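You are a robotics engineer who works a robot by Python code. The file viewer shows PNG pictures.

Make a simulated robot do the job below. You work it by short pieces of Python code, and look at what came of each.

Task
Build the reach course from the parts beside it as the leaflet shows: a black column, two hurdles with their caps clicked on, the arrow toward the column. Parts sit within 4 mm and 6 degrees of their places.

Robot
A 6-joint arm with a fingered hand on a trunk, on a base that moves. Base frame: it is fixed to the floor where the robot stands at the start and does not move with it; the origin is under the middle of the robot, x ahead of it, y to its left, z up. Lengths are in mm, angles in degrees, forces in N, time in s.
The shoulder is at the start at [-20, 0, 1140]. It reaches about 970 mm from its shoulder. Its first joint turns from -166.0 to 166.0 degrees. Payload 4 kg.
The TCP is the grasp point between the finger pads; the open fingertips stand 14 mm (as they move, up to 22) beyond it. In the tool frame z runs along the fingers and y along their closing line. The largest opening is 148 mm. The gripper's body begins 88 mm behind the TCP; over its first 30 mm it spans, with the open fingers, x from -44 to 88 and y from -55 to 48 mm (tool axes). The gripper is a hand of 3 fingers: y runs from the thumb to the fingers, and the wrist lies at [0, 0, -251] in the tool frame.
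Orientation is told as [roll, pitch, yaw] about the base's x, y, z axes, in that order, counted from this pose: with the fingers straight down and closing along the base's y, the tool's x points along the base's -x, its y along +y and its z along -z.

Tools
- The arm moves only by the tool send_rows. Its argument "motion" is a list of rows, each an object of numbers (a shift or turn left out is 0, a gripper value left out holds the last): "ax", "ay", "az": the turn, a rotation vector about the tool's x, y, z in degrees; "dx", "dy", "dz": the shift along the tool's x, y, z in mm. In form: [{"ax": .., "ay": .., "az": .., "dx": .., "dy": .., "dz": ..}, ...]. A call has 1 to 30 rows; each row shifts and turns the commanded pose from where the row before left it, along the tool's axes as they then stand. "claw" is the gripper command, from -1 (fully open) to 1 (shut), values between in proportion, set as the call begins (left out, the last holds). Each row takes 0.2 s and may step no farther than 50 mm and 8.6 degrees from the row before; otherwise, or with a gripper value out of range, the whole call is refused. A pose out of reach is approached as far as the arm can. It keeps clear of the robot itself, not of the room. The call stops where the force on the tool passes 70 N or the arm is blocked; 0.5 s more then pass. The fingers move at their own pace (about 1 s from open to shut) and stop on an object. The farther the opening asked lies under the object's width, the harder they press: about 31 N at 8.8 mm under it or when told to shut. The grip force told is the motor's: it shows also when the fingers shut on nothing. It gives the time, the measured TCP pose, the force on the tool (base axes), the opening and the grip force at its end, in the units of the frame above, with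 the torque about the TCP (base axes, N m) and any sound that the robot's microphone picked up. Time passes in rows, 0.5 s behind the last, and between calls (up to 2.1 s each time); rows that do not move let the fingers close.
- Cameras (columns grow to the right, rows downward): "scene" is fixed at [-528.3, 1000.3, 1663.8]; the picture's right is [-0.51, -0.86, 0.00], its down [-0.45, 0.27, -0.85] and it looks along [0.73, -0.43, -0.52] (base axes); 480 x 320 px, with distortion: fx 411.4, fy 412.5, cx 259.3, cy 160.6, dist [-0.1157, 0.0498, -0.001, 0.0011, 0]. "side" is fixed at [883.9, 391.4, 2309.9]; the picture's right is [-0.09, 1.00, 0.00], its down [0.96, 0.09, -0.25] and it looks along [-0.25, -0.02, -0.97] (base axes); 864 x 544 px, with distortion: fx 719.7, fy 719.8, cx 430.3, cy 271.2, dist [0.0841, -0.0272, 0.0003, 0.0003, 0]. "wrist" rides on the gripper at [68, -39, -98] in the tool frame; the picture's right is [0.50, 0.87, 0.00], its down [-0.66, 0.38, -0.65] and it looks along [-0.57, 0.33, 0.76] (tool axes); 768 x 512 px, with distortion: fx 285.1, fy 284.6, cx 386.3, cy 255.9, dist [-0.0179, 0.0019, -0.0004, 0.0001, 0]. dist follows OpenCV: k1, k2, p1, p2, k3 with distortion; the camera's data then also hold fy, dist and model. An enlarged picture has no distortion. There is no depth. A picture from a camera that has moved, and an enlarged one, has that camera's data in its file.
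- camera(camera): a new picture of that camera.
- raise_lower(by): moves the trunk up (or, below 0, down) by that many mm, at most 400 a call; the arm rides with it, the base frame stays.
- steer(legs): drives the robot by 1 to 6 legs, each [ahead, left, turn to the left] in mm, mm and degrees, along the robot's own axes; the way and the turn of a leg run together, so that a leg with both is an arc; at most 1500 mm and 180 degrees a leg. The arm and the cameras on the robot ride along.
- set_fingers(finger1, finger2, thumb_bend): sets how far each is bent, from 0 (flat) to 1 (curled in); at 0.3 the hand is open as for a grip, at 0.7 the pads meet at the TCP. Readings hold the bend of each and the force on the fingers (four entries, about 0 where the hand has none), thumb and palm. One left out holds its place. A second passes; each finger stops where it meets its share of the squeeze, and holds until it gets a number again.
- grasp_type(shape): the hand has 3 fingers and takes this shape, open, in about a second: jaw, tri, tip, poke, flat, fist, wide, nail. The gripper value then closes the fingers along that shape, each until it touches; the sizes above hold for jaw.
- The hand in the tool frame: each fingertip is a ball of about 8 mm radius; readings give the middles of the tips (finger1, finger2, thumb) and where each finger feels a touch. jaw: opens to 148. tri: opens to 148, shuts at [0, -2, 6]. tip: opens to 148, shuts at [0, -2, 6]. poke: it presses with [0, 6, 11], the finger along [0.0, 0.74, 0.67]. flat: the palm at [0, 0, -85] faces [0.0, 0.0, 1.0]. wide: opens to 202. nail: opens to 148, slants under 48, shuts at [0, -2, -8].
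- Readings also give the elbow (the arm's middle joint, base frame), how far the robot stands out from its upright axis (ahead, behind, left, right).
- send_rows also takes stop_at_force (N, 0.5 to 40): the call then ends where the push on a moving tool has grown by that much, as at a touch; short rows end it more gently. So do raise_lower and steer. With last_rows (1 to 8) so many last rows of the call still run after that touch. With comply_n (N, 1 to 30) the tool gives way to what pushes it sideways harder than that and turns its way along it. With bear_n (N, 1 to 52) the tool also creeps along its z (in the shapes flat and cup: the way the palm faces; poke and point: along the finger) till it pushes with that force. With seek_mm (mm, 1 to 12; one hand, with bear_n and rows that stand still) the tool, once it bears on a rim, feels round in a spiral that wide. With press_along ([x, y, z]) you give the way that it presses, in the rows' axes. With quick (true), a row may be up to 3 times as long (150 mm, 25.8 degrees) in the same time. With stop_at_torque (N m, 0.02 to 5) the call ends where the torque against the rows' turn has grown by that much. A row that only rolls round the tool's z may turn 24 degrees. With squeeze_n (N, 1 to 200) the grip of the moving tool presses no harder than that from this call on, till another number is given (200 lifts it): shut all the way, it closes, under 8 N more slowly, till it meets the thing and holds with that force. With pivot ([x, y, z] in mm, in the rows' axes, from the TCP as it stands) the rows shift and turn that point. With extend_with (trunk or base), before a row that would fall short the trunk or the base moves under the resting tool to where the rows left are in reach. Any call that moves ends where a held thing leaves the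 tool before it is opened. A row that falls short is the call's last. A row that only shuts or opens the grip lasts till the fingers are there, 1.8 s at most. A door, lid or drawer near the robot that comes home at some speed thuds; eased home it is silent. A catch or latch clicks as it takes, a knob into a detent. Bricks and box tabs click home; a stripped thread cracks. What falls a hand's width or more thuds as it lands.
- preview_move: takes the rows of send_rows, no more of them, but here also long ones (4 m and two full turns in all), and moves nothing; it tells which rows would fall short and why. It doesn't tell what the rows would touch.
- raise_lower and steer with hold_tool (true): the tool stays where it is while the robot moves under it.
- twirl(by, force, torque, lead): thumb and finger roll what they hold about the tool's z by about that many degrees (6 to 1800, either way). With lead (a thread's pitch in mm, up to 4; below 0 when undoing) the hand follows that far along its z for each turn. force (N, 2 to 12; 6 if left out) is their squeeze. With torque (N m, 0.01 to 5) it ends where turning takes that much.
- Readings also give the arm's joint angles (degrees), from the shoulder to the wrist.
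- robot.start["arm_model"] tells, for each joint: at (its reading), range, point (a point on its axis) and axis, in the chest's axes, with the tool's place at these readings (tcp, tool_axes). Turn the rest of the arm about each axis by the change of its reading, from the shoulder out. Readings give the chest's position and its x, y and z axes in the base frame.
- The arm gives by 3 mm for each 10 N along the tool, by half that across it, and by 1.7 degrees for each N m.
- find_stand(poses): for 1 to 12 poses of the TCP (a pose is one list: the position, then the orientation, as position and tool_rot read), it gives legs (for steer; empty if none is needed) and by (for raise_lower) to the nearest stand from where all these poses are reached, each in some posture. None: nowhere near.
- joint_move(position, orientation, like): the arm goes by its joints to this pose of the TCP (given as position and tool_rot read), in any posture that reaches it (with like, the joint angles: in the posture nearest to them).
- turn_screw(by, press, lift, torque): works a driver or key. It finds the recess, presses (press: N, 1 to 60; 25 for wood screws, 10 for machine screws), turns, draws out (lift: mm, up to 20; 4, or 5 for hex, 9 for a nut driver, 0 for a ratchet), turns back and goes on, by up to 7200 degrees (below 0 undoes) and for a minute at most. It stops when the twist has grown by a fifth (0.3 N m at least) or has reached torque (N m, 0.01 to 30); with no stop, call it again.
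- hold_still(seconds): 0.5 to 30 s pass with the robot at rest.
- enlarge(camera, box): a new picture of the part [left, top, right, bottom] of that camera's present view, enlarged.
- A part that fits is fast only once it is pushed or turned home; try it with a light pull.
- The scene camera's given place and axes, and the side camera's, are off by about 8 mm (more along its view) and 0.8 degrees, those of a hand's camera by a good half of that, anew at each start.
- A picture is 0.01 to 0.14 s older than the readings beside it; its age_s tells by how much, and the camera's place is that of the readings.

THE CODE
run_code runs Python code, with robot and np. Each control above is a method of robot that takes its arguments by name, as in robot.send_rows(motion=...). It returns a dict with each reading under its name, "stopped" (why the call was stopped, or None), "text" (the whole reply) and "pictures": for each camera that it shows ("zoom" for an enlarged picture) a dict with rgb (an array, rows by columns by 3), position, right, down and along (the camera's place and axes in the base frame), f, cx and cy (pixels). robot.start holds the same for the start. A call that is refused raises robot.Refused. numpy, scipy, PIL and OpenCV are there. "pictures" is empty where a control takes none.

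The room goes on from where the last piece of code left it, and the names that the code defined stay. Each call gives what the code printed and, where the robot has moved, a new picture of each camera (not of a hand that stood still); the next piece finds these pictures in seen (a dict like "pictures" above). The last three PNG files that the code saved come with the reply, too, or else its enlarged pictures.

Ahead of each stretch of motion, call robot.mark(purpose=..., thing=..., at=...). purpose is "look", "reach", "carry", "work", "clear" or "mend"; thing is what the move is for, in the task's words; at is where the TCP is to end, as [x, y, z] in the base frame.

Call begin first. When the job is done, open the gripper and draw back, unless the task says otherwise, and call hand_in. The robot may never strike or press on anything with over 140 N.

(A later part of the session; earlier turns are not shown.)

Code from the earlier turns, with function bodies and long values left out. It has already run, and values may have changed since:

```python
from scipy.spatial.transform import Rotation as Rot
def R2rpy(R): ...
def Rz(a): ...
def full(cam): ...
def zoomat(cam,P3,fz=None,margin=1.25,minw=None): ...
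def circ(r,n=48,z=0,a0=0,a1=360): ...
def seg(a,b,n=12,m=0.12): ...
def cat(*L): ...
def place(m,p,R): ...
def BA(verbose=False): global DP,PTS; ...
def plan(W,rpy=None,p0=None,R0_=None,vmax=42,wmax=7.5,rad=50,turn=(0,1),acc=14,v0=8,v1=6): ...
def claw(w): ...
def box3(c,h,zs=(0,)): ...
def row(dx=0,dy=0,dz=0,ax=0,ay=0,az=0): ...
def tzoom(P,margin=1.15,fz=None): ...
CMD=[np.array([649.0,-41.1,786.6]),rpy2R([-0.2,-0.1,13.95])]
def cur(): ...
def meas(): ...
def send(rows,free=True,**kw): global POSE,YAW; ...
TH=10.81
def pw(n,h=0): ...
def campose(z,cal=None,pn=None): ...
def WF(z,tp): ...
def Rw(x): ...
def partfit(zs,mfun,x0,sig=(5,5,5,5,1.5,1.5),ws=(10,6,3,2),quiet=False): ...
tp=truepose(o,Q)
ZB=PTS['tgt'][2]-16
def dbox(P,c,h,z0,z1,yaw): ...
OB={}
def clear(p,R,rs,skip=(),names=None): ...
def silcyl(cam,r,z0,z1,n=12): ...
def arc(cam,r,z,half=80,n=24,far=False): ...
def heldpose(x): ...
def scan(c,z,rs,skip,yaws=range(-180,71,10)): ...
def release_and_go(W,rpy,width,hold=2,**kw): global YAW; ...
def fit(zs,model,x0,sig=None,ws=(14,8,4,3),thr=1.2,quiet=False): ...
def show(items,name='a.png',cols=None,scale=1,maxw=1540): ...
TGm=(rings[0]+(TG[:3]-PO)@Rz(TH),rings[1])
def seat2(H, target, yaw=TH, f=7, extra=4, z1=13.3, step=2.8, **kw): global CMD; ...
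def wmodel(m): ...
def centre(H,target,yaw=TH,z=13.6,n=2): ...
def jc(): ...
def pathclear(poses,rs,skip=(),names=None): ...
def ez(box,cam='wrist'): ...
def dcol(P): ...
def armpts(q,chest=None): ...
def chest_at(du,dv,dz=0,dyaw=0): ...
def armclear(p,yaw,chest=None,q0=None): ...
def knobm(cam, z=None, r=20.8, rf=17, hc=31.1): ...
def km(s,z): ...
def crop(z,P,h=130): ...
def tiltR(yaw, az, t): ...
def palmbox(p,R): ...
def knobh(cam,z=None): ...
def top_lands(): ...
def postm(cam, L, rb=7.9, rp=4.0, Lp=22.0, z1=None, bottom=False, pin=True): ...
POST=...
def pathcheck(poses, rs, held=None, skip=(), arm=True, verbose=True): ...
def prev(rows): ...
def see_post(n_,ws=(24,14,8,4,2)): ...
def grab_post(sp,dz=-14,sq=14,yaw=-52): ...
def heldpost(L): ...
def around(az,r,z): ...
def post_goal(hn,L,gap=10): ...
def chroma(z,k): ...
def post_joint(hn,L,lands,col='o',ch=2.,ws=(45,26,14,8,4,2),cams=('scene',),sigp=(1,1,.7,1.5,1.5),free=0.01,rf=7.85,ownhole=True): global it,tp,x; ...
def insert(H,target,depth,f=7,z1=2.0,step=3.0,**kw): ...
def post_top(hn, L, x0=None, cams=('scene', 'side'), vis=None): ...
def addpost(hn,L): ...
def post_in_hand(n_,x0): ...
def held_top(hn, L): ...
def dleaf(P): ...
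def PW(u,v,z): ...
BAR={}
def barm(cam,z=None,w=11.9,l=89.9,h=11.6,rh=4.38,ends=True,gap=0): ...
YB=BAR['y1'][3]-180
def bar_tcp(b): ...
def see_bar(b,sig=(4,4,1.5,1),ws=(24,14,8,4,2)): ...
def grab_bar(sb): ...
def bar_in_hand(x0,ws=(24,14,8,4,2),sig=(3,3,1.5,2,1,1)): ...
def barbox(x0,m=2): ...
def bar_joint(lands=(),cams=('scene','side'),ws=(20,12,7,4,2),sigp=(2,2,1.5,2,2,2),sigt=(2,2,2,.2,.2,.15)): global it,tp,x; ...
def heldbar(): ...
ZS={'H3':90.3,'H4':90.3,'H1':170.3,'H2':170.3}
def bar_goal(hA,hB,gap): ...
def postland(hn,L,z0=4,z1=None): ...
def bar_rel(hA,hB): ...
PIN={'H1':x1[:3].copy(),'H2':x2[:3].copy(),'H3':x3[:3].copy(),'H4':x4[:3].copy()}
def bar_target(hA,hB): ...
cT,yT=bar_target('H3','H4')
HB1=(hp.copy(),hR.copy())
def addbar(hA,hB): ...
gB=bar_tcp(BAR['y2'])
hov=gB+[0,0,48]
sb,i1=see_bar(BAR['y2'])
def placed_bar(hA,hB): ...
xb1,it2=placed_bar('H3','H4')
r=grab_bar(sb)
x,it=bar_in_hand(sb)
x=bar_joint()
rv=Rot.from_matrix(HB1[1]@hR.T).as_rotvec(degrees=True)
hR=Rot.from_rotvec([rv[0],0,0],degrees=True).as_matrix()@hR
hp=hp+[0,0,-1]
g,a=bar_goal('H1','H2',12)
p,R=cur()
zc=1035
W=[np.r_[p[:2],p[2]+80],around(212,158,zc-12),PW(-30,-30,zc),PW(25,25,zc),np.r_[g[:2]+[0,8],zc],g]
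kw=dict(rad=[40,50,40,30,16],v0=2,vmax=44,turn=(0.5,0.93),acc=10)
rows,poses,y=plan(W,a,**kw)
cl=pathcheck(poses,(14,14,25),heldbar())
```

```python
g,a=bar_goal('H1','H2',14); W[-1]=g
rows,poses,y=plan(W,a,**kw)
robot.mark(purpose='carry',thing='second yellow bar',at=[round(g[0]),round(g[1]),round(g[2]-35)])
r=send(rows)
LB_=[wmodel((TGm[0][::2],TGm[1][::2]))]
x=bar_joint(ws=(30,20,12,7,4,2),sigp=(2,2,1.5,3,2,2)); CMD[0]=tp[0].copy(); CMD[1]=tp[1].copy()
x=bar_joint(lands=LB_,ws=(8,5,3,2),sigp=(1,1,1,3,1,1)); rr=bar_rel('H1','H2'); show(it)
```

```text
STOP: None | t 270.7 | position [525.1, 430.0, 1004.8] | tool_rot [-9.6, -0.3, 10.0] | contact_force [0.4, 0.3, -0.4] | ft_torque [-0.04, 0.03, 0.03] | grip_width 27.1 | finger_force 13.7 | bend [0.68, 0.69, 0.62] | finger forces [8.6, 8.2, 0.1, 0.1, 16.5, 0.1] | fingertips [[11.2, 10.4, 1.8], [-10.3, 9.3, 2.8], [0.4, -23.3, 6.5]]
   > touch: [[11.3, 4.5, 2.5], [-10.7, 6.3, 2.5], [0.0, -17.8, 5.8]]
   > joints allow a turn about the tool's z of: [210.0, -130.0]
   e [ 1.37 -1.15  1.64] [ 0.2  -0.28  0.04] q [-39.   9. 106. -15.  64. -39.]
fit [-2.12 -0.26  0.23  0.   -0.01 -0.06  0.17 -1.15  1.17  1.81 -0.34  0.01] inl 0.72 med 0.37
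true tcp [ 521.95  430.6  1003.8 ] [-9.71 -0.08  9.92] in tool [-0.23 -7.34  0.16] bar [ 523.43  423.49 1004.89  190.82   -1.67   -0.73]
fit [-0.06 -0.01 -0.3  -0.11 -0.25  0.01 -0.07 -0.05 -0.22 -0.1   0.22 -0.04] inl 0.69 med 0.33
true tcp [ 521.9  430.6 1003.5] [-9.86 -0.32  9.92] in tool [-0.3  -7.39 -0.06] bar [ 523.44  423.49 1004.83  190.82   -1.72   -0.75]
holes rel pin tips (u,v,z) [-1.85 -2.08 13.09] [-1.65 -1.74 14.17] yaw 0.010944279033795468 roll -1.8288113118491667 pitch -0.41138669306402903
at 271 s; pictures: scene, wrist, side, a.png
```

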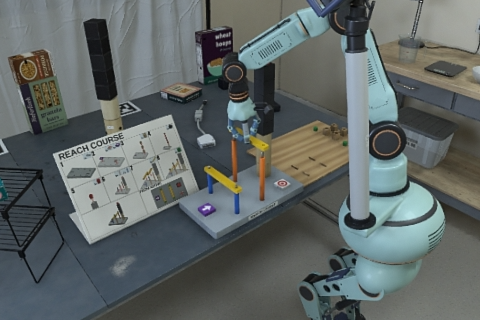

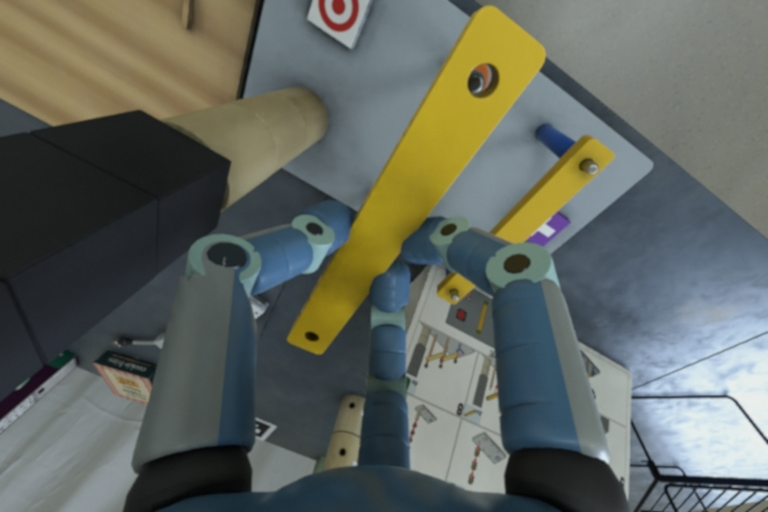

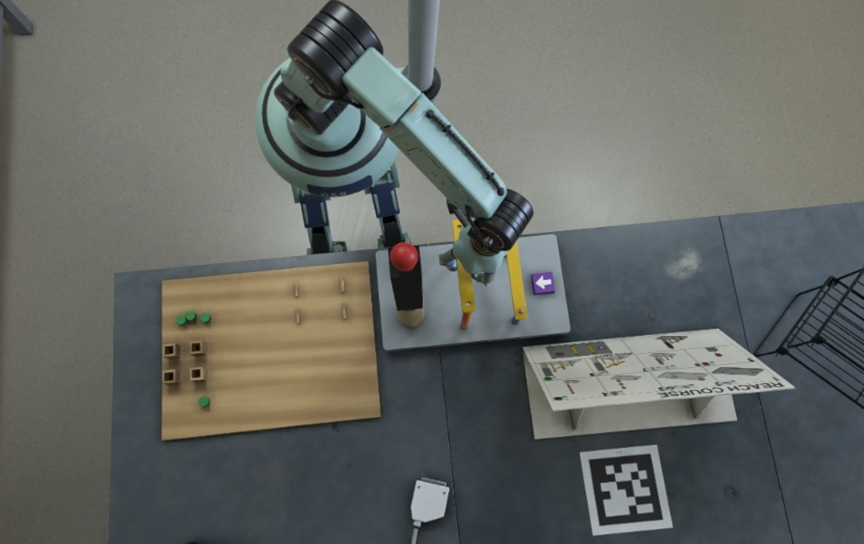

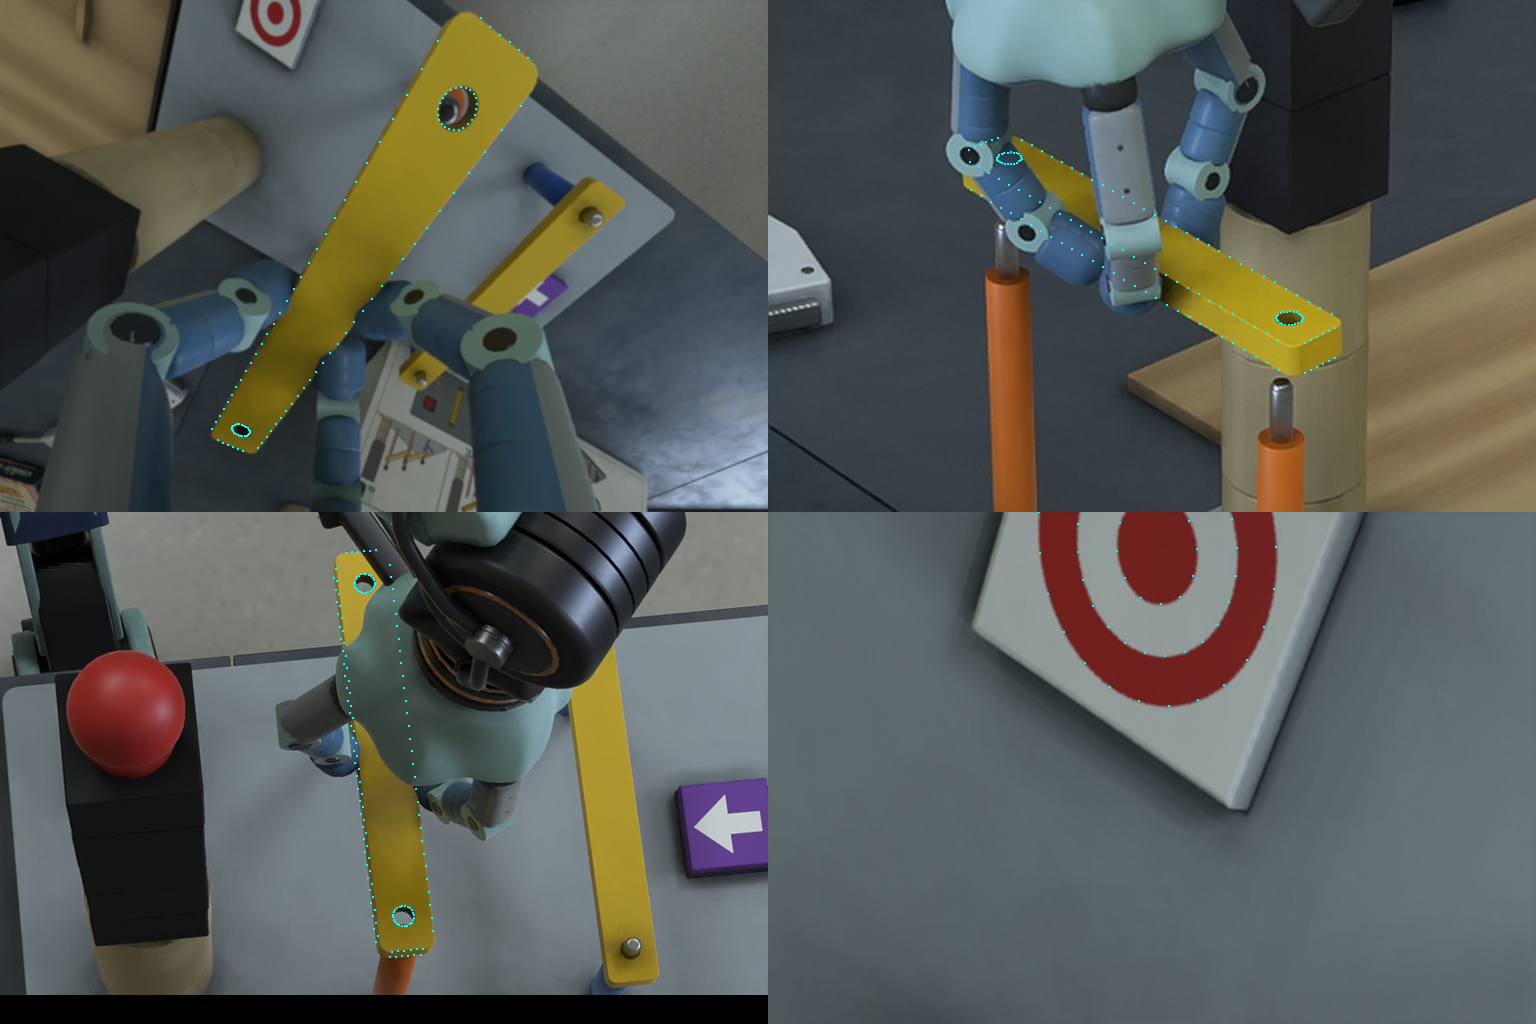

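```python
cT,yT=bar_target('H1','H2')
r=centre(12,cT,yaw=yT,z=21+4.5,n=3)
x=bar_joint(lands=LB_,ws=(14,8,5,3,2),sigp=(1,1,1,2,1,1)); rr=bar_rel('H1','H2')
assert fit.q[0]>0.6 and np.hypot(rr[:,0],rr[:,1]).max()<1.5
r=seat2(12,cT,yaw=yT,f=5,extra=2.0,z1=23.3,step=2.8)
CMD[0]=np.array(r['position'])-[1.5,0,0]
x=bar_joint(lands=LB_,ws=(24,14,8,5,3,2),sigp=(1,1,1,2,1,1)); rr=bar_rel('H1','H2')
show(it[:3])
```

```text
STOP: None | t 272.0 | position [525.9, 430.7, 997.1] | tool_rot [-8.0, 0.2, 10.0] | contact_force [0.6, -0.2, -0.3] | ft_torque [0.01, 0.0, 0.01] | grip_width 25.8 | finger_force 11.3 | bend [0.68, 0.68, 0.62] | finger forces [8.1, 7.6, 0.0, 0.1, 15.6, 0.0] | fingertips [[10.9, 9.6, 2.9], [-10.5, 9.1, 3.2], [0.4, -23.3, 6.5]]
   > touch: [[10.2, 4.8, 3.2], [-10.9, 6.2, 3.0], [0.2, -18.2, 5.9]]
   > joints allow a turn about the tool's z of: [210.0, -130.0]
   e [ 2.49 -1.78  2.49] [0.03 0.08 0.2 ] q [-38.  10. 107. -14.  62. -40.]
fit [-0.41 -0.23  0.42 -0.05 -0.07  0.03  0.03  0.34  0.55  0.87 -0.26 -0.02] inl 0.68 med 0.37
true tcp [523.62 431.8  995.65] [-8.09  0.09  9.88] in tool [-0.27 -7.05  0.48] bar [525.1  424.9  996.16 190.84  -0.85  -0.44]
holes rel pin tips (u,v,z) [ 0.02 -0.82  4.6 ] [ 0.22 -0.45  5.32] yaw 0.029496279761191957 roll -0.9212949097345212 pitch -0.27520144816793335
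STOP: stopped in row 11: the force on the tool changed by as much as was asked; the commanded pose now lies on the row's line, as far along as the tool got | t 275.1 | position [525.2, 431.9, 970.4] | tool_rot [-6.9, 0.6, 9.8] | contact_force [-0.2, 0.4, 1.4] | ft_torque [-0.02, 0.01, -0.01] | grip_width 27.3 | finger_force 14.0 | bend [0.68, 0.68, 0.62] | finger forces [8.8, 9.4, 0.0, 0.0, 18.0, 0.1] | fingertips [[10.9, 9.6, 2.9], [-10.5, 9.1, 3.2], [0.4, -23.3, 6.5]]
   > touch: [[11.4, 4.3, 2.2], [-11.2, 6.0, 3.0], [0.3, -18.8, 6.2]]
   > joints allow a turn about the tool's z of: [210.0, -130.0]
   > stopped in row 11: the force on the tool changed by as much as was asked; the commanded pose now lies on the row's line, as far along as the tool got
   e [ 1.71 -0.34  2.59] [0.23 0.27 0.06] q [-37.  11. 110. -13.  57. -41.]
fit [-0.45 -0.63 -0.89 -0.08 -0.09  0.02  0.1  -0.17 -0.16 -0.86 -0.46  0.23] inl 0.61 med 0.41
true tcp [523.25 431.27 969.51] [-6.99  0.52  9.82] in tool [-0.17 -7.23  0.33] bar [524.65 424.19 970.07 190.6    1.08  -0.16]
holes rel pin tips (u,v,z) [ -0.54  -0.71 -21.61] [ -0.34  -0.98 -20.67] yaw -0.2095759893995517 roll 1.032063612501695 pitch -0.3627937746879674
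at 275 s; pictures: scene, wrist, side, a.png
```

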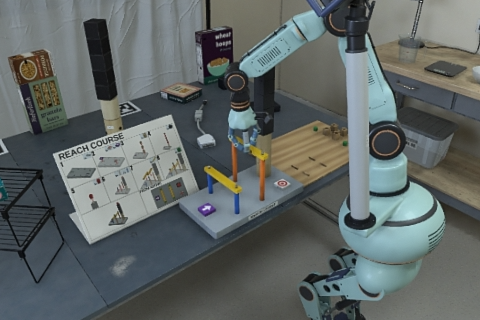

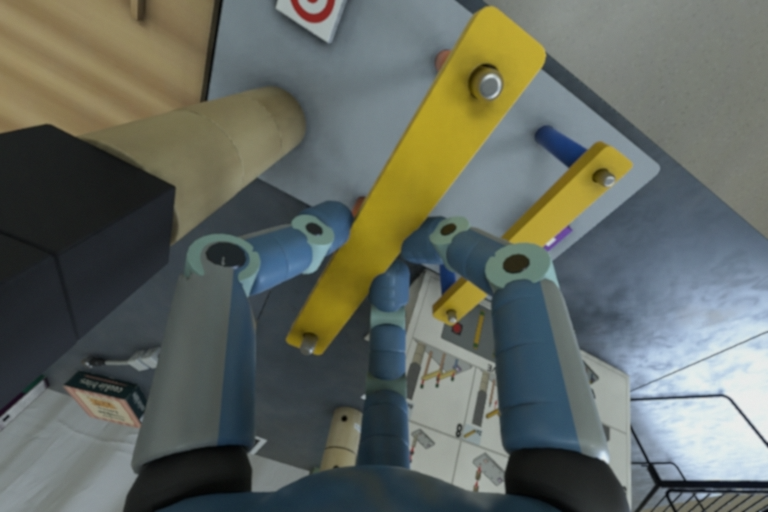

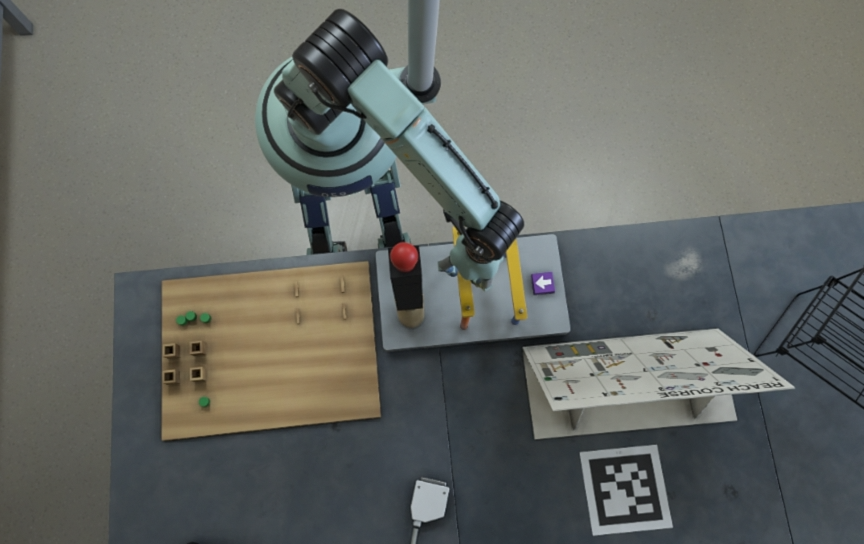

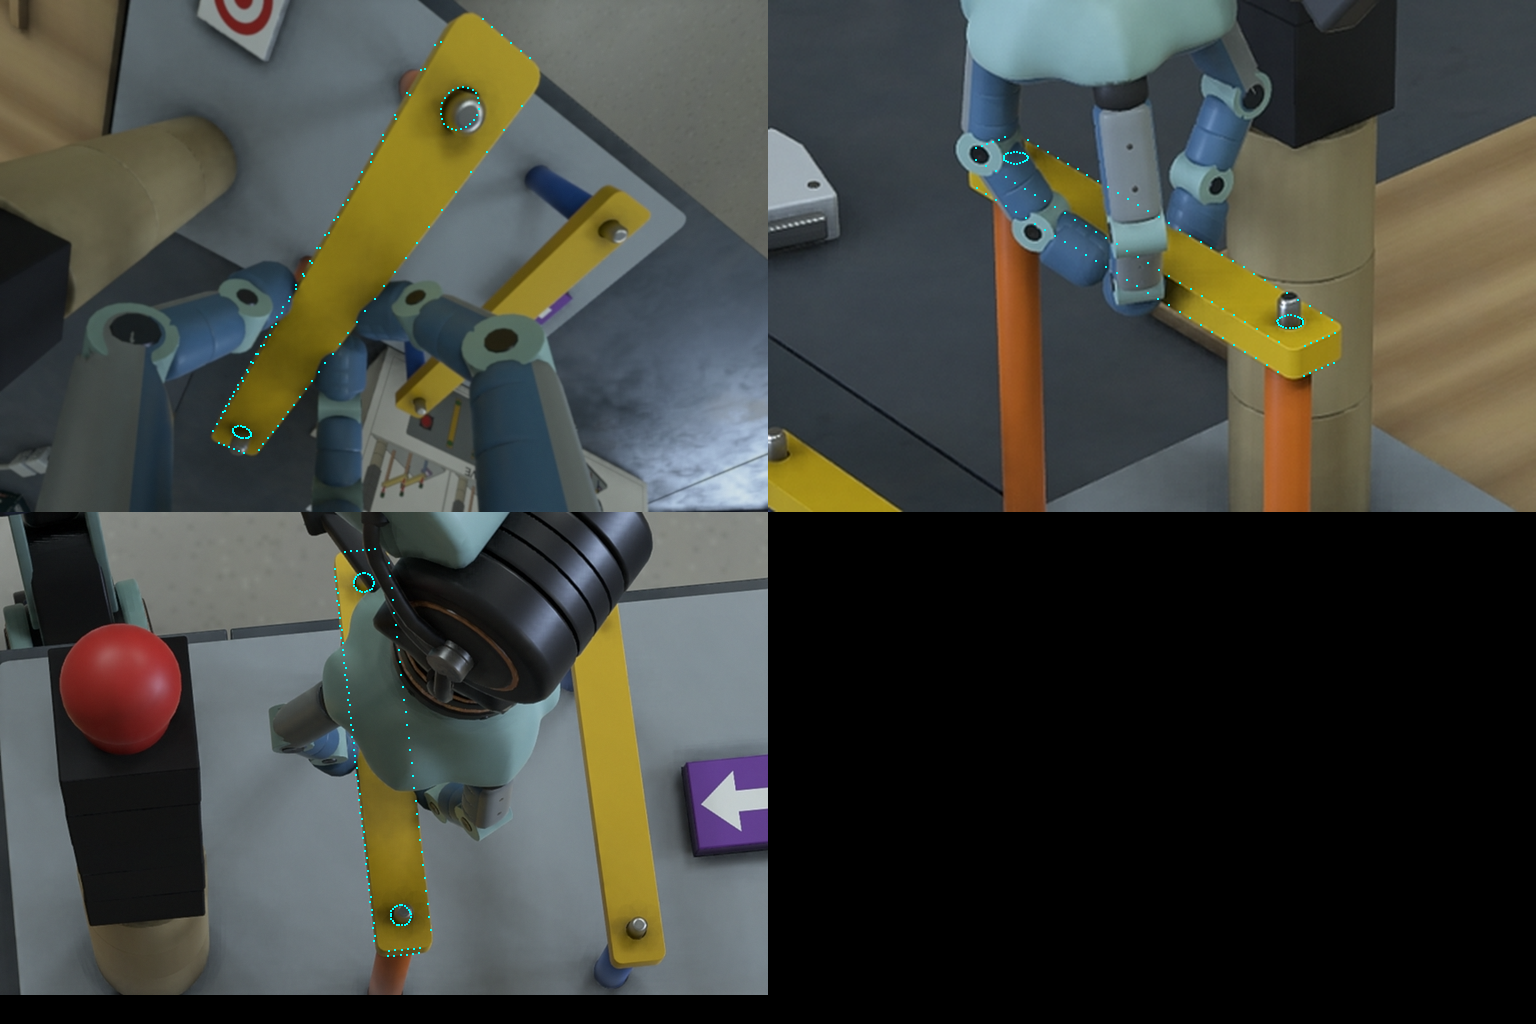

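```python
addbar('H1','H2')
def capm(cam,z=None,r=10.,h=15.,ch=0.6):
    # origin at the top face's centre
    L=[circ(r-ch*0.6,40,-0.2)]
    el=np.degrees(np.arctan2(cam[2],np.hypot(cam[0],cam[1])))
    if el<80: L+=[arc(cam,r-0.1,-h+0.2,70,16)]
    if el<65: L+=[silcyl(cam,r,-1,-h+1,6)]
    return cat(*L)
CAP={}; items=[]
zsA=zoomat('side',box3(PTS['capB'],40,(0,-15))); zsD=zoomat('side',box3(PTS['capD'],30,(0,-15)))
for n_ in 'ABCD':
    c=PTS['cap'+n_]; zs=[zsD if n_=='D' else zsA]+([zoomat('scene',box3(c,20,(0,-15)))] if n_ in 'CD' else [])
    def mod(s,z): return place(capm(campose(z)[0]-s[:3],None,s[3],s[2]-ZB),s[:3],np.eye(3))
    s=fit(zs,mod,[*c,10],[3,3,1,.5],ws=(6,4,2)); CAP[n_]=s[:3].copy()
    if n_ in 'CD': items+=[(crop(z,c,60),mod(s,z)[0][::2]) for z in zs]
show(items,scale=4)
for n_ in 'DCA':
    print(n_,end=' '); scan(CAP[n_],785,(22,22,22),('cap'+n_,),range(-100,-10,10))
```

```text
fit [ 637.19 -162.66  782.13   10.16] inl 0.89 med 0.18
fit [ 626.19 -144.4   782.44   10.07] inl 0.93 med 0.26
fit [ 627.71 -113.24  782.65   10.01] inl 0.96 med 0.34
fit [802.5  -85.66 782.19  10.18] inl 0.97 med 0.26
D -100:3hb2 -90:-2hb2 -80:-3hb2 -70:-2hb2 -60:-1hb2 -50:1hb2 -40:5hb2 -30:10hb2 -20:16hb2
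C -100:-8capB -90:-3capB -80:1capB -70:4capB -60:7capB -50:3capB -40:-1capB -30:-5capB -20:-8capB
A -100:-1capB -90:2capB -80:-2capB -70:-5capB -60:-9capB -50:-13capB -40:-13capB -30:-13capB -20:-13capB
at 275 s; pictures: a.png
```

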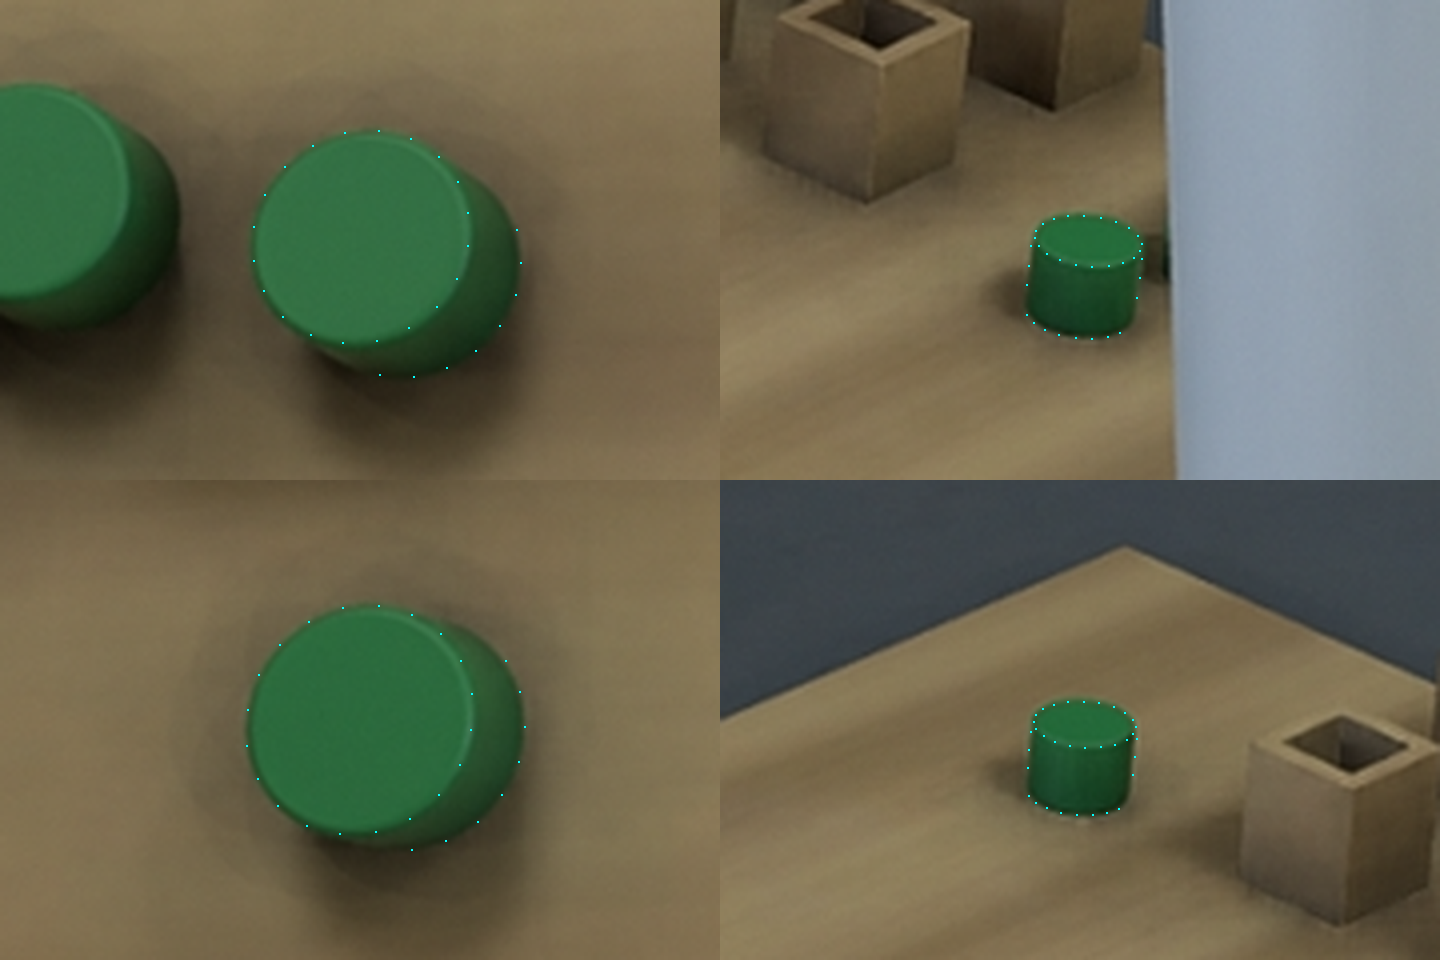

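```python
CMD[0]=tp[0].copy(); CMD[1]=tp[1].copy(); p,R=cur()
print(clear(p,R,(39,39,39),('B1',)))
YO=-19.2; YI=-79.2
c=CAP['D']; hov=c+[0,0,38]
W=[p+[-2,4,58],PW(5,-15,1030),around(195,155,1020),around(230,170,990),hov+[-25,30,50],hov]
kw=dict(rad=[25,40,40,50,30],v0=5,vmax=46,turn=(0.1,0.8))
rows,poses,y=plan(W,[0,0,YO],**kw); print(len(rows)); cl=pathcheck(poses,(39,39,39)); print(cl)
cl=pathcheck(poses[1:],(39,39,39),verbose=False,skip=('B1',))
assert prev(rows) and cl[0]>15 and cl[2]>20
robot.mark(purpose='reach',thing='first green cap',at=[round(c[0]),round(c[1]),round(c[2]+2)])
r=release_and_go(W,[0,0,YO],62,3,**kw)
def see_cap(n_,ws=(24,14,8,4,2)):
    c=CAP[n_]; p,R=cur(); w=WF(tzoom((box3(c,16,(0,-15))-p)@R,1.15),(p,R)); m=capm(campose(w)[0]-c)
    s=fit([w],lambda s,z:place(m,s[:3],np.eye(3)),c,[4,4,2.5],ws=ws); print('seen-known',s-c,'sd',fit.sd); return s,(w,m[0]+s)
sc,i1=see_cap('D')
xb2,it2=placed_bar('H1','H2')
show([i1]+it2)
```

```text
(27.846083156170103, 'col')
21
hand 3B1 19B1 37P1 34P1 44B1 53col 55col 49col 57col 66col 86col 115col 148col 173ho2 139ho2 109ho2 82hb2 59hb2 38hb2 23hb2 21hb2
arm 67 73 72 73 70 68 67 62 61 70 90 119 152 184 203 219 211 207 207 209 211
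q range [-42. -18.  77. -13.  42. -95.] [ 34.  45. 139.   7.  65. -36.]
(2.6005915053211055, 999, 59.67045239287627)
preview: every row is in reach
24 rows STOP: None | t 281.2 | position [800.7, -85.6, 817.8] | tool_rot [0.2, 0.4, -19.4] | contact_force [-1.3, 0.5, -0.1] | ft_torque [0.01, 0.0, 0.0] | grip_width 62.8 | finger_force 0.0 | bend [0.54, 0.53, 0.53] | finger forces [0.0, 0.1, 0.0, 0.0, 0.1, 0.2] | fingertips [[33.0, 19.1, 6.0], [-34.3, 18.9, 5.9], [-0.5, -38.9, 5.3]]
   > joints allow a turn about the tool's z of: [260.0, -70.0]
   e [-1.8   0.06 -2.39] [ 0.32  0.31 -0.2 ] q [ 35.  45.  77.   8.  51. -95.]
fit [802.13 -86.08 786.15] inl 0.75 med 0.43
seen-known [-0.38 -0.43  3.96] sd [0.13 0.03 0.21]
fit [524.79 424.58 969.79 190.69   1.15   0.11] inl 0.87 med 0.34
bar rel (u,v,z) [-0.5  -0.71 -0.41] yaw -0.11560139362887867 tilt [1.15 0.11]
at 281 s; pictures: scene, wrist, side, a.png
```

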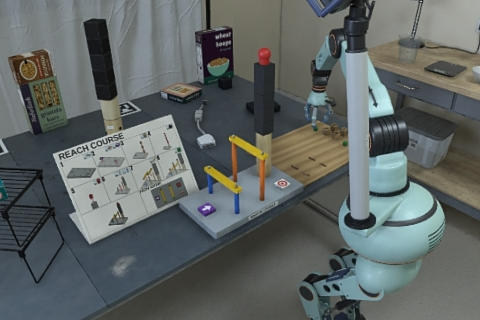

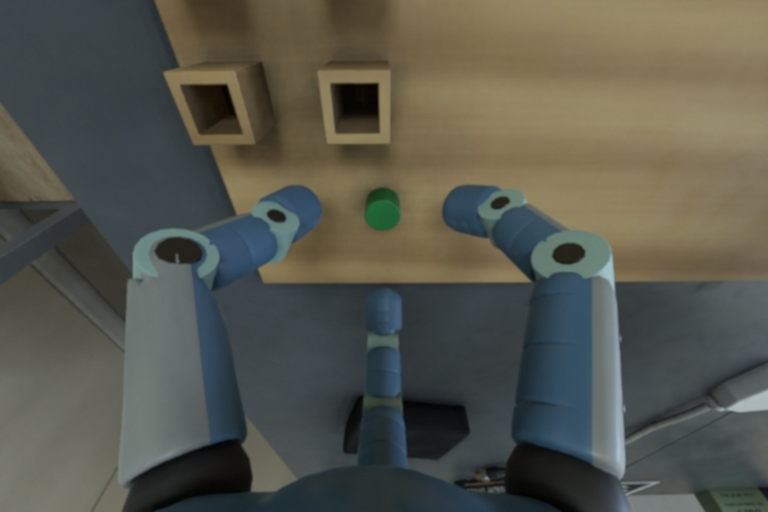

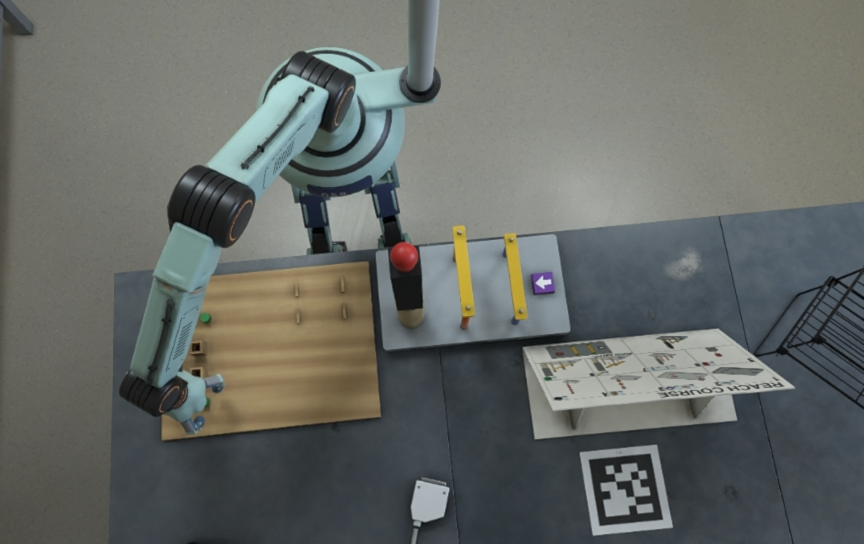

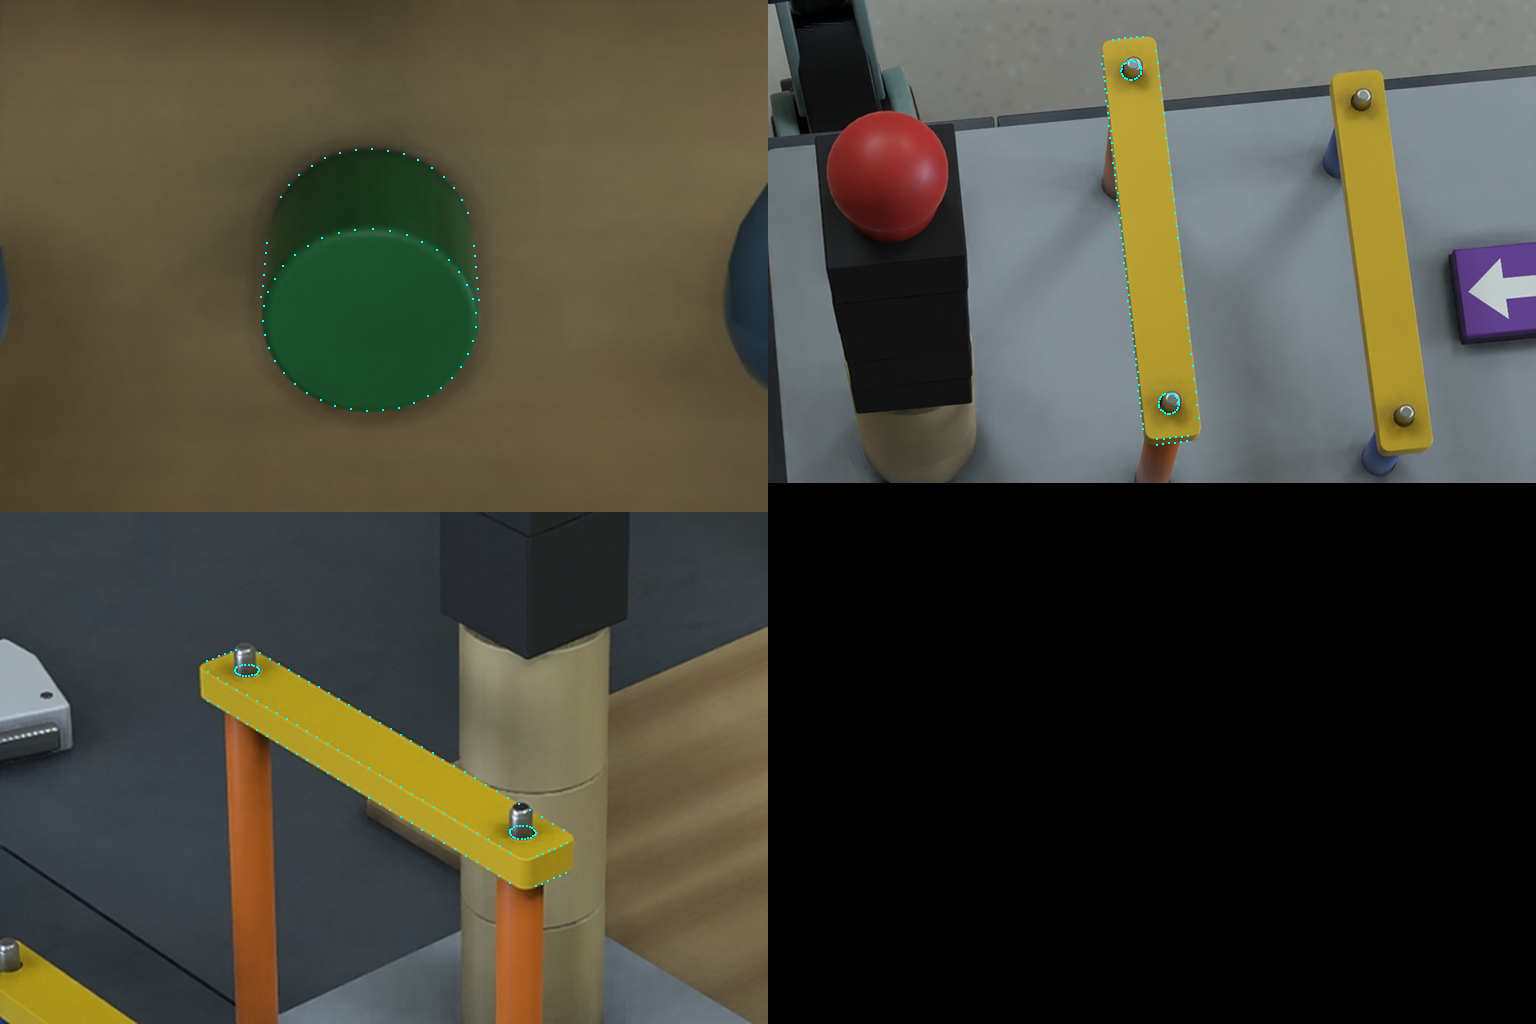

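```python
def holdm(ho=14.,hi=9.):
    L=[]
    for h in(ho,hi):
        for s_ in(-1,1): L+=[seg((-h,s_*h,0),(h,s_*h,0),8,.15),seg((s_*h,-h,0),(s_*h,h,0),8,.15)]
    return cat(*L)
HC=np.mean([POST[k][:2] for k in POST],0); HOFF={'o2':(-27.5,27.5),'o1':(-27.5,-27.5),'b2':(27.5,27.5),'b1':(27.5,-27.5)}
def holders(s,keys=HOFF): return cat(*[place(holdm(s[4],s[5]),np.r_[s[:2],s[2]]+Rz(s[3])@[*HOFF[k],0],Rz(s[3])) for k in keys])
zs=[zoomat('scene',box3([*HC,795],45,(0,-28)))]
p,R=cur(); fz=full('wrist'); w2=WF(tzoom((np.vstack([box3(CAP['D'],12,(0,-15)),holders([*HC,795,TH,14,9],('b1','b2'))[0]])-p)@R,1.1,fz),(p,R))
def mod(s,z):
    if z is w2: m=cat(holders(s,('b1','b2')),place(capm(campose(w2)[0]-CAP['D'],None,10.,15.,s[9]),CAP['D'],np.eye(3))); return m[0]+s[6:9],m[1]
    return cat(holders(s,('b1','b2','o2')))
s=fit(zs+[w2],mod,[*HC,795.3,TH,14,9,0,0,2,0.4],[.3,.3,3,.1,1,1,3,3,3,.5],ws=(14,8,4,2)); print(fit.sd)
HS=s[:6].copy(); show([(z,mod(s,z)[0]) for z in zs+[w2]]); print('reading-cmd',meas()[0]-p)
```

```text
fit [ 726.82 -138.09  796.55   11.04   12.9     8.8     0.31   -0.41    2.57    0.39] inl 0.97 med 0.25
[0.08 0.06 0.1  0.04 0.02 0.02 0.08 0.04 0.12 0.07]
reading-cmd [-1.35  0.04 -1.79]
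at 281 s; pictures: a.png
```

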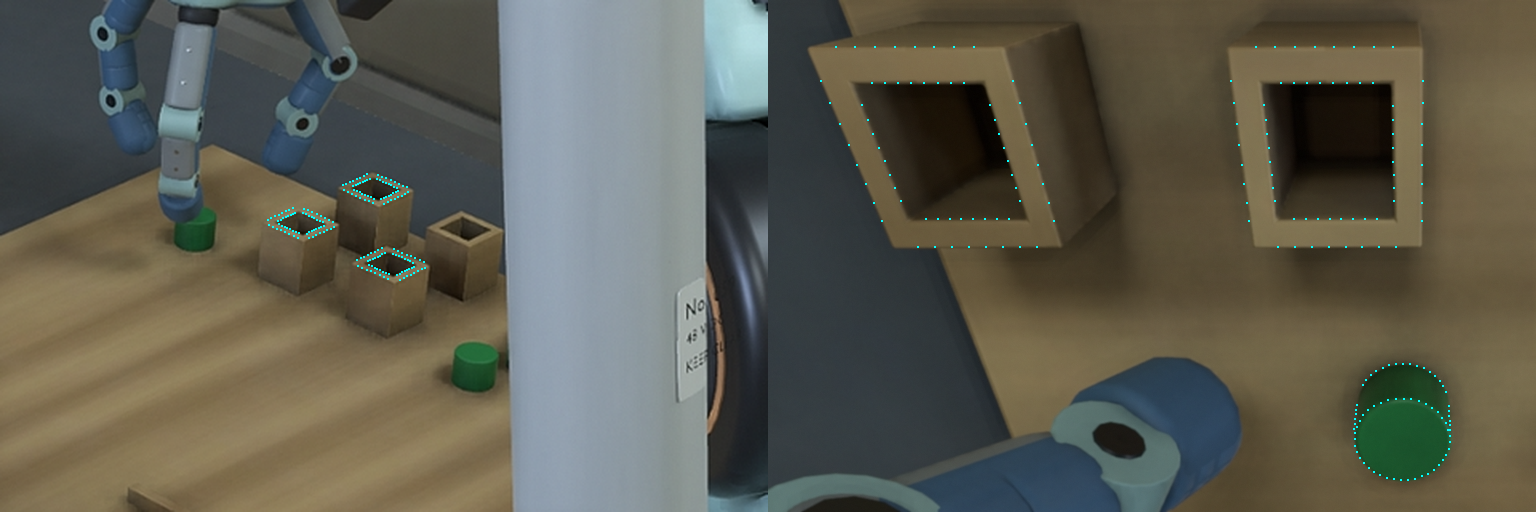

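```python
CMD[0]=CMD[0]-s[6:9]
def capm(cam,z=None,r=10.,h=15.,ch=0.39):
    L=[circ(r-ch*0.6,40,-0.2)]
    el=np.degrees(np.arctan2(cam[2],np.hypot(cam[0],cam[1])))
    if el<80: L+=[arc(cam,r-0.1,-h+0.2,70,20)]
    if el<65: L+=[silcyl(cam,r,-1,-h+1,6)]
    return cat(*L)
def grab_cap(c,yaw,width=30,dz=2.0,sq=20):
    g=np.asarray(c)+[0,0,dz]; rows,poses,y=plan([g],[0,0,yaw],vmax=9,v1=2,acc=5)
    r=send(rows,claw=claw(width),stop_at_force=4)
    if r['stopped']: return r
    return send([row()]*4,claw=1,squeeze_n=sq)
def cap_in_hand(c,ws=(24,14,8,4,2)):
    p,R=cur(); w=WF(tzoom((box3(c,16,(0,-15))-p)@R,1.15),(p,R))
    x,it=partfit([w],capm,[*c,0,0,0],(2,2,1.5,.01,2,2),ws); print('in tool',(x[:3]-p)@R); return x,it
r=grab_cap(CAP['D'],YO)
x,it=cap_in_hand(CAP['D'])
show(it+[(zoomat('scene',box3(CAP['D'],20,(30,-15))),None)])
```

```text
STOP: None | t 283.0 | position [805.2, -84.7, 785.9] | tool_rot [0.2, 0.4, -19.3] | contact_force [-0.3, -0.1, 0.7] | ft_torque [0.02, -0.01, 0.01] | grip_width 30.7 | finger_force 0.0 | bend [0.62, 0.62, 0.62] | finger forces [0.1, 0.0, 0.0, 0.0, 0.0, 0.1] | fingertips [[20.6, 12.4, 6.4], [-19.6, 12.2, 6.1], [0.2, -23.2, 6.0]]
   > joints allow a turn about the tool's z of: [260.0, -70.0]
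   e [2.7  0.96 1.71] [ 0.32  0.31 -0.1 ] q [ 34.  48.  76.   8.  48. -95.]
STOP: None | t 284.4 | position [805.0, -85.6, 786.1] | tool_rot [0.2, 0.4, -19.3] | contact_force [0.1, 0.1, 0.9] | ft_torque [0.01, -0.02, 0.02] | grip_width 14.7 | finger_force 13.8 | bend [0.65, 0.68, 0.66] | finger forces [13.6, 10.9, 0.0, 0.0, 13.5, 0.0] | fingertips [[14.0, 10.2, 6.0], [-11.4, 6.5, 4.8], [0.1, -14.5, 5.1]]
   > mean force: [0.21, 0.0, 0.22]
   > touch: [[11.2, 5.8, 6.0], [-6.2, 5.2, 5.1], [1.4, -9.0, 6.5]]
   > joints allow a turn about the tool's z of: [260.0, -70.0]
   e [ 1.82 -0.18  1.49] [ 0.24  0.23 -0.08] q [ 34.  48.  76.   8.  48. -95.]
fit [801.41 -83.73 782.71  -0.    -0.36  -1.9 ] inl 0.54 med 0.36
in tool [2.66 0.9  2.28]
at 284 s; pictures: scene, wrist, side, a.png
```

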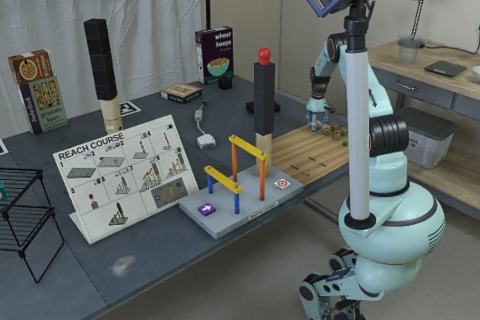

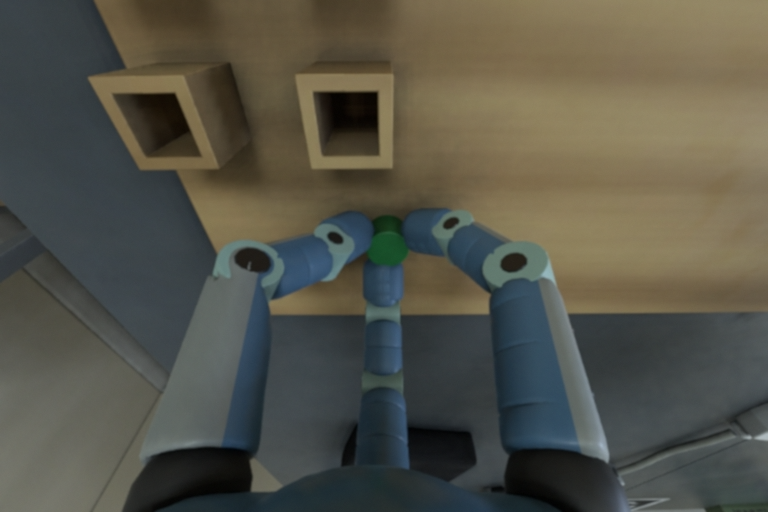

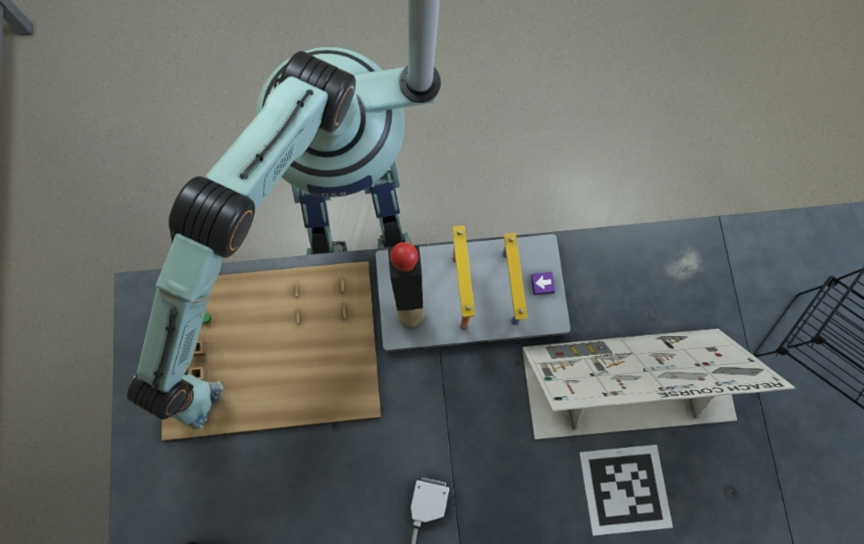

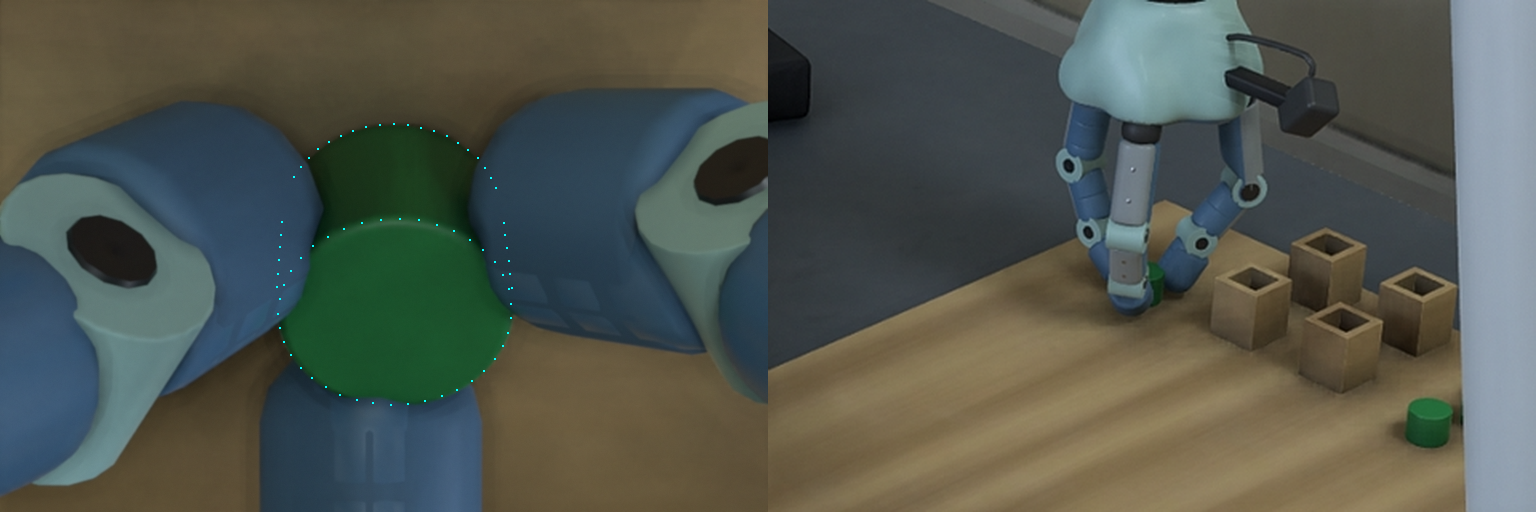

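```python
hp,hR=heldpose(np.r_[x[:4],0,0]); OB.pop('capD')
def pins_now(hA,hB):
    # pin tips and bar from the fixed cameras
    xb,itb=placed_bar(hA,hB); items=[]
    for hn in(hA,hB):
        c=np.r_[PIN[hn][:2],xb[2]]; zs=[zoomat('side',box3(c,12,(12,0))),zoomat('scene',box3(c,12,(12,0)))]
        def mod(s,z):
            cam=campose(z)[0]-s; el=np.degrees(np.arctan2(cam[2],np.hypot(*cam[:2])))
            return place(cat(circ(2.9,20,9.2)) if el>60 else cat(silcyl(cam,4,0.5,7,8),arc(cam,2.9,9.2,50,8,far=True)),s,np.eye(3))
        s=fit(zs,mod,c,[1.5,1.5,.5],ws=(5,3,2),quiet=True); PIN[hn]=s; print(hn,'pin rel',(s-pw(hn))@Rz(TH),'inl %.2f'%fit.q[0])
        items+=[(crop(z,s+[0,0,4],30),mod(s,z)[0][::2]) for z in zs]
    BARP[hA]=BARP[hB]=xb; return items
BARP={}
items=pins_now('H3','H4'); _=pins_now('H1','H2')
def cap_goal(hn,gap,yaw):
    R=Rw([x[3]+yaw-R2rpy(cur()[1])[2],0,0])@hR.T; return np.r_[PIN[hn][:2],BARP[hn][2]+9.2+gap+15]-R@hp,R2rpy(R)
g,a=cap_goal('H4',11,YO); p,R=cur(); zc=1025
W=[p+[0,0,70],around(210,152,zc-15),around(165,148,zc),PW(60,35,zc),np.r_[g[:2]+[-8,-3],990],g]
kw=dict(rad=[35,60,40,40,35],v0=3,vmax=46,turn=(0.1,0.8),acc=12)
rows,poses,y=plan(W,a,**kw); print(len(rows),g,a)
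cl=pathcheck(poses,(16,16,16)); print(cl); prev(rows); show(items,scale=8)
```

```text
fit [504.76 532.76 890.22 190.93   0.74   0.06] inl 0.94 med 0.34
bar rel (u,v,z) [ 0.12 -0.69  0.01] yaw 0.1219285585419243 tilt [0.74 0.06]
H3 pin rel [  0.12  -0.31 102.32] inl 0.82
H4 pin rel [ -0.26  -0.14 102.61] inl 0.91
fit [524.79 424.6  969.8  190.7    1.05   0.09] inl 0.88 med 0.32
bar rel (u,v,z) [-0.5  -0.69 -0.41] yaw -0.11118045905894292 tilt [1.05 0.09]
H1 pin rel [ -0.08   0.05 182.42] inl 0.91
H2 pin rel [ -0.75   0.14 180.94] inl 0.82
24 [580.18 545.57 927.69] [  0.09   0.17 -19.2 ]
hand 20hb2 28hb2 44hb2 59hb2 85hb2 119hb2 154ho2 181col 146col 111col 80col 59col 54col 56col 58col 53B1 30P1 35P1 36B1 43B1 56B1 48P4 25P4 14P4
arm 211 210 210 208 210 216 202 182 150 115 84 63 57 61 62 64 64 65 80 93 92 86 80 78
q range [-39. -19.  76.  -7.  42. -95.] [ 34.  48. 138.   8.  61. -14.]
(13.726287351251386, 999, 56.99149402950869)
preview: every row is in reach
at 284 s; pictures: scene, wrist, side, a.png
```

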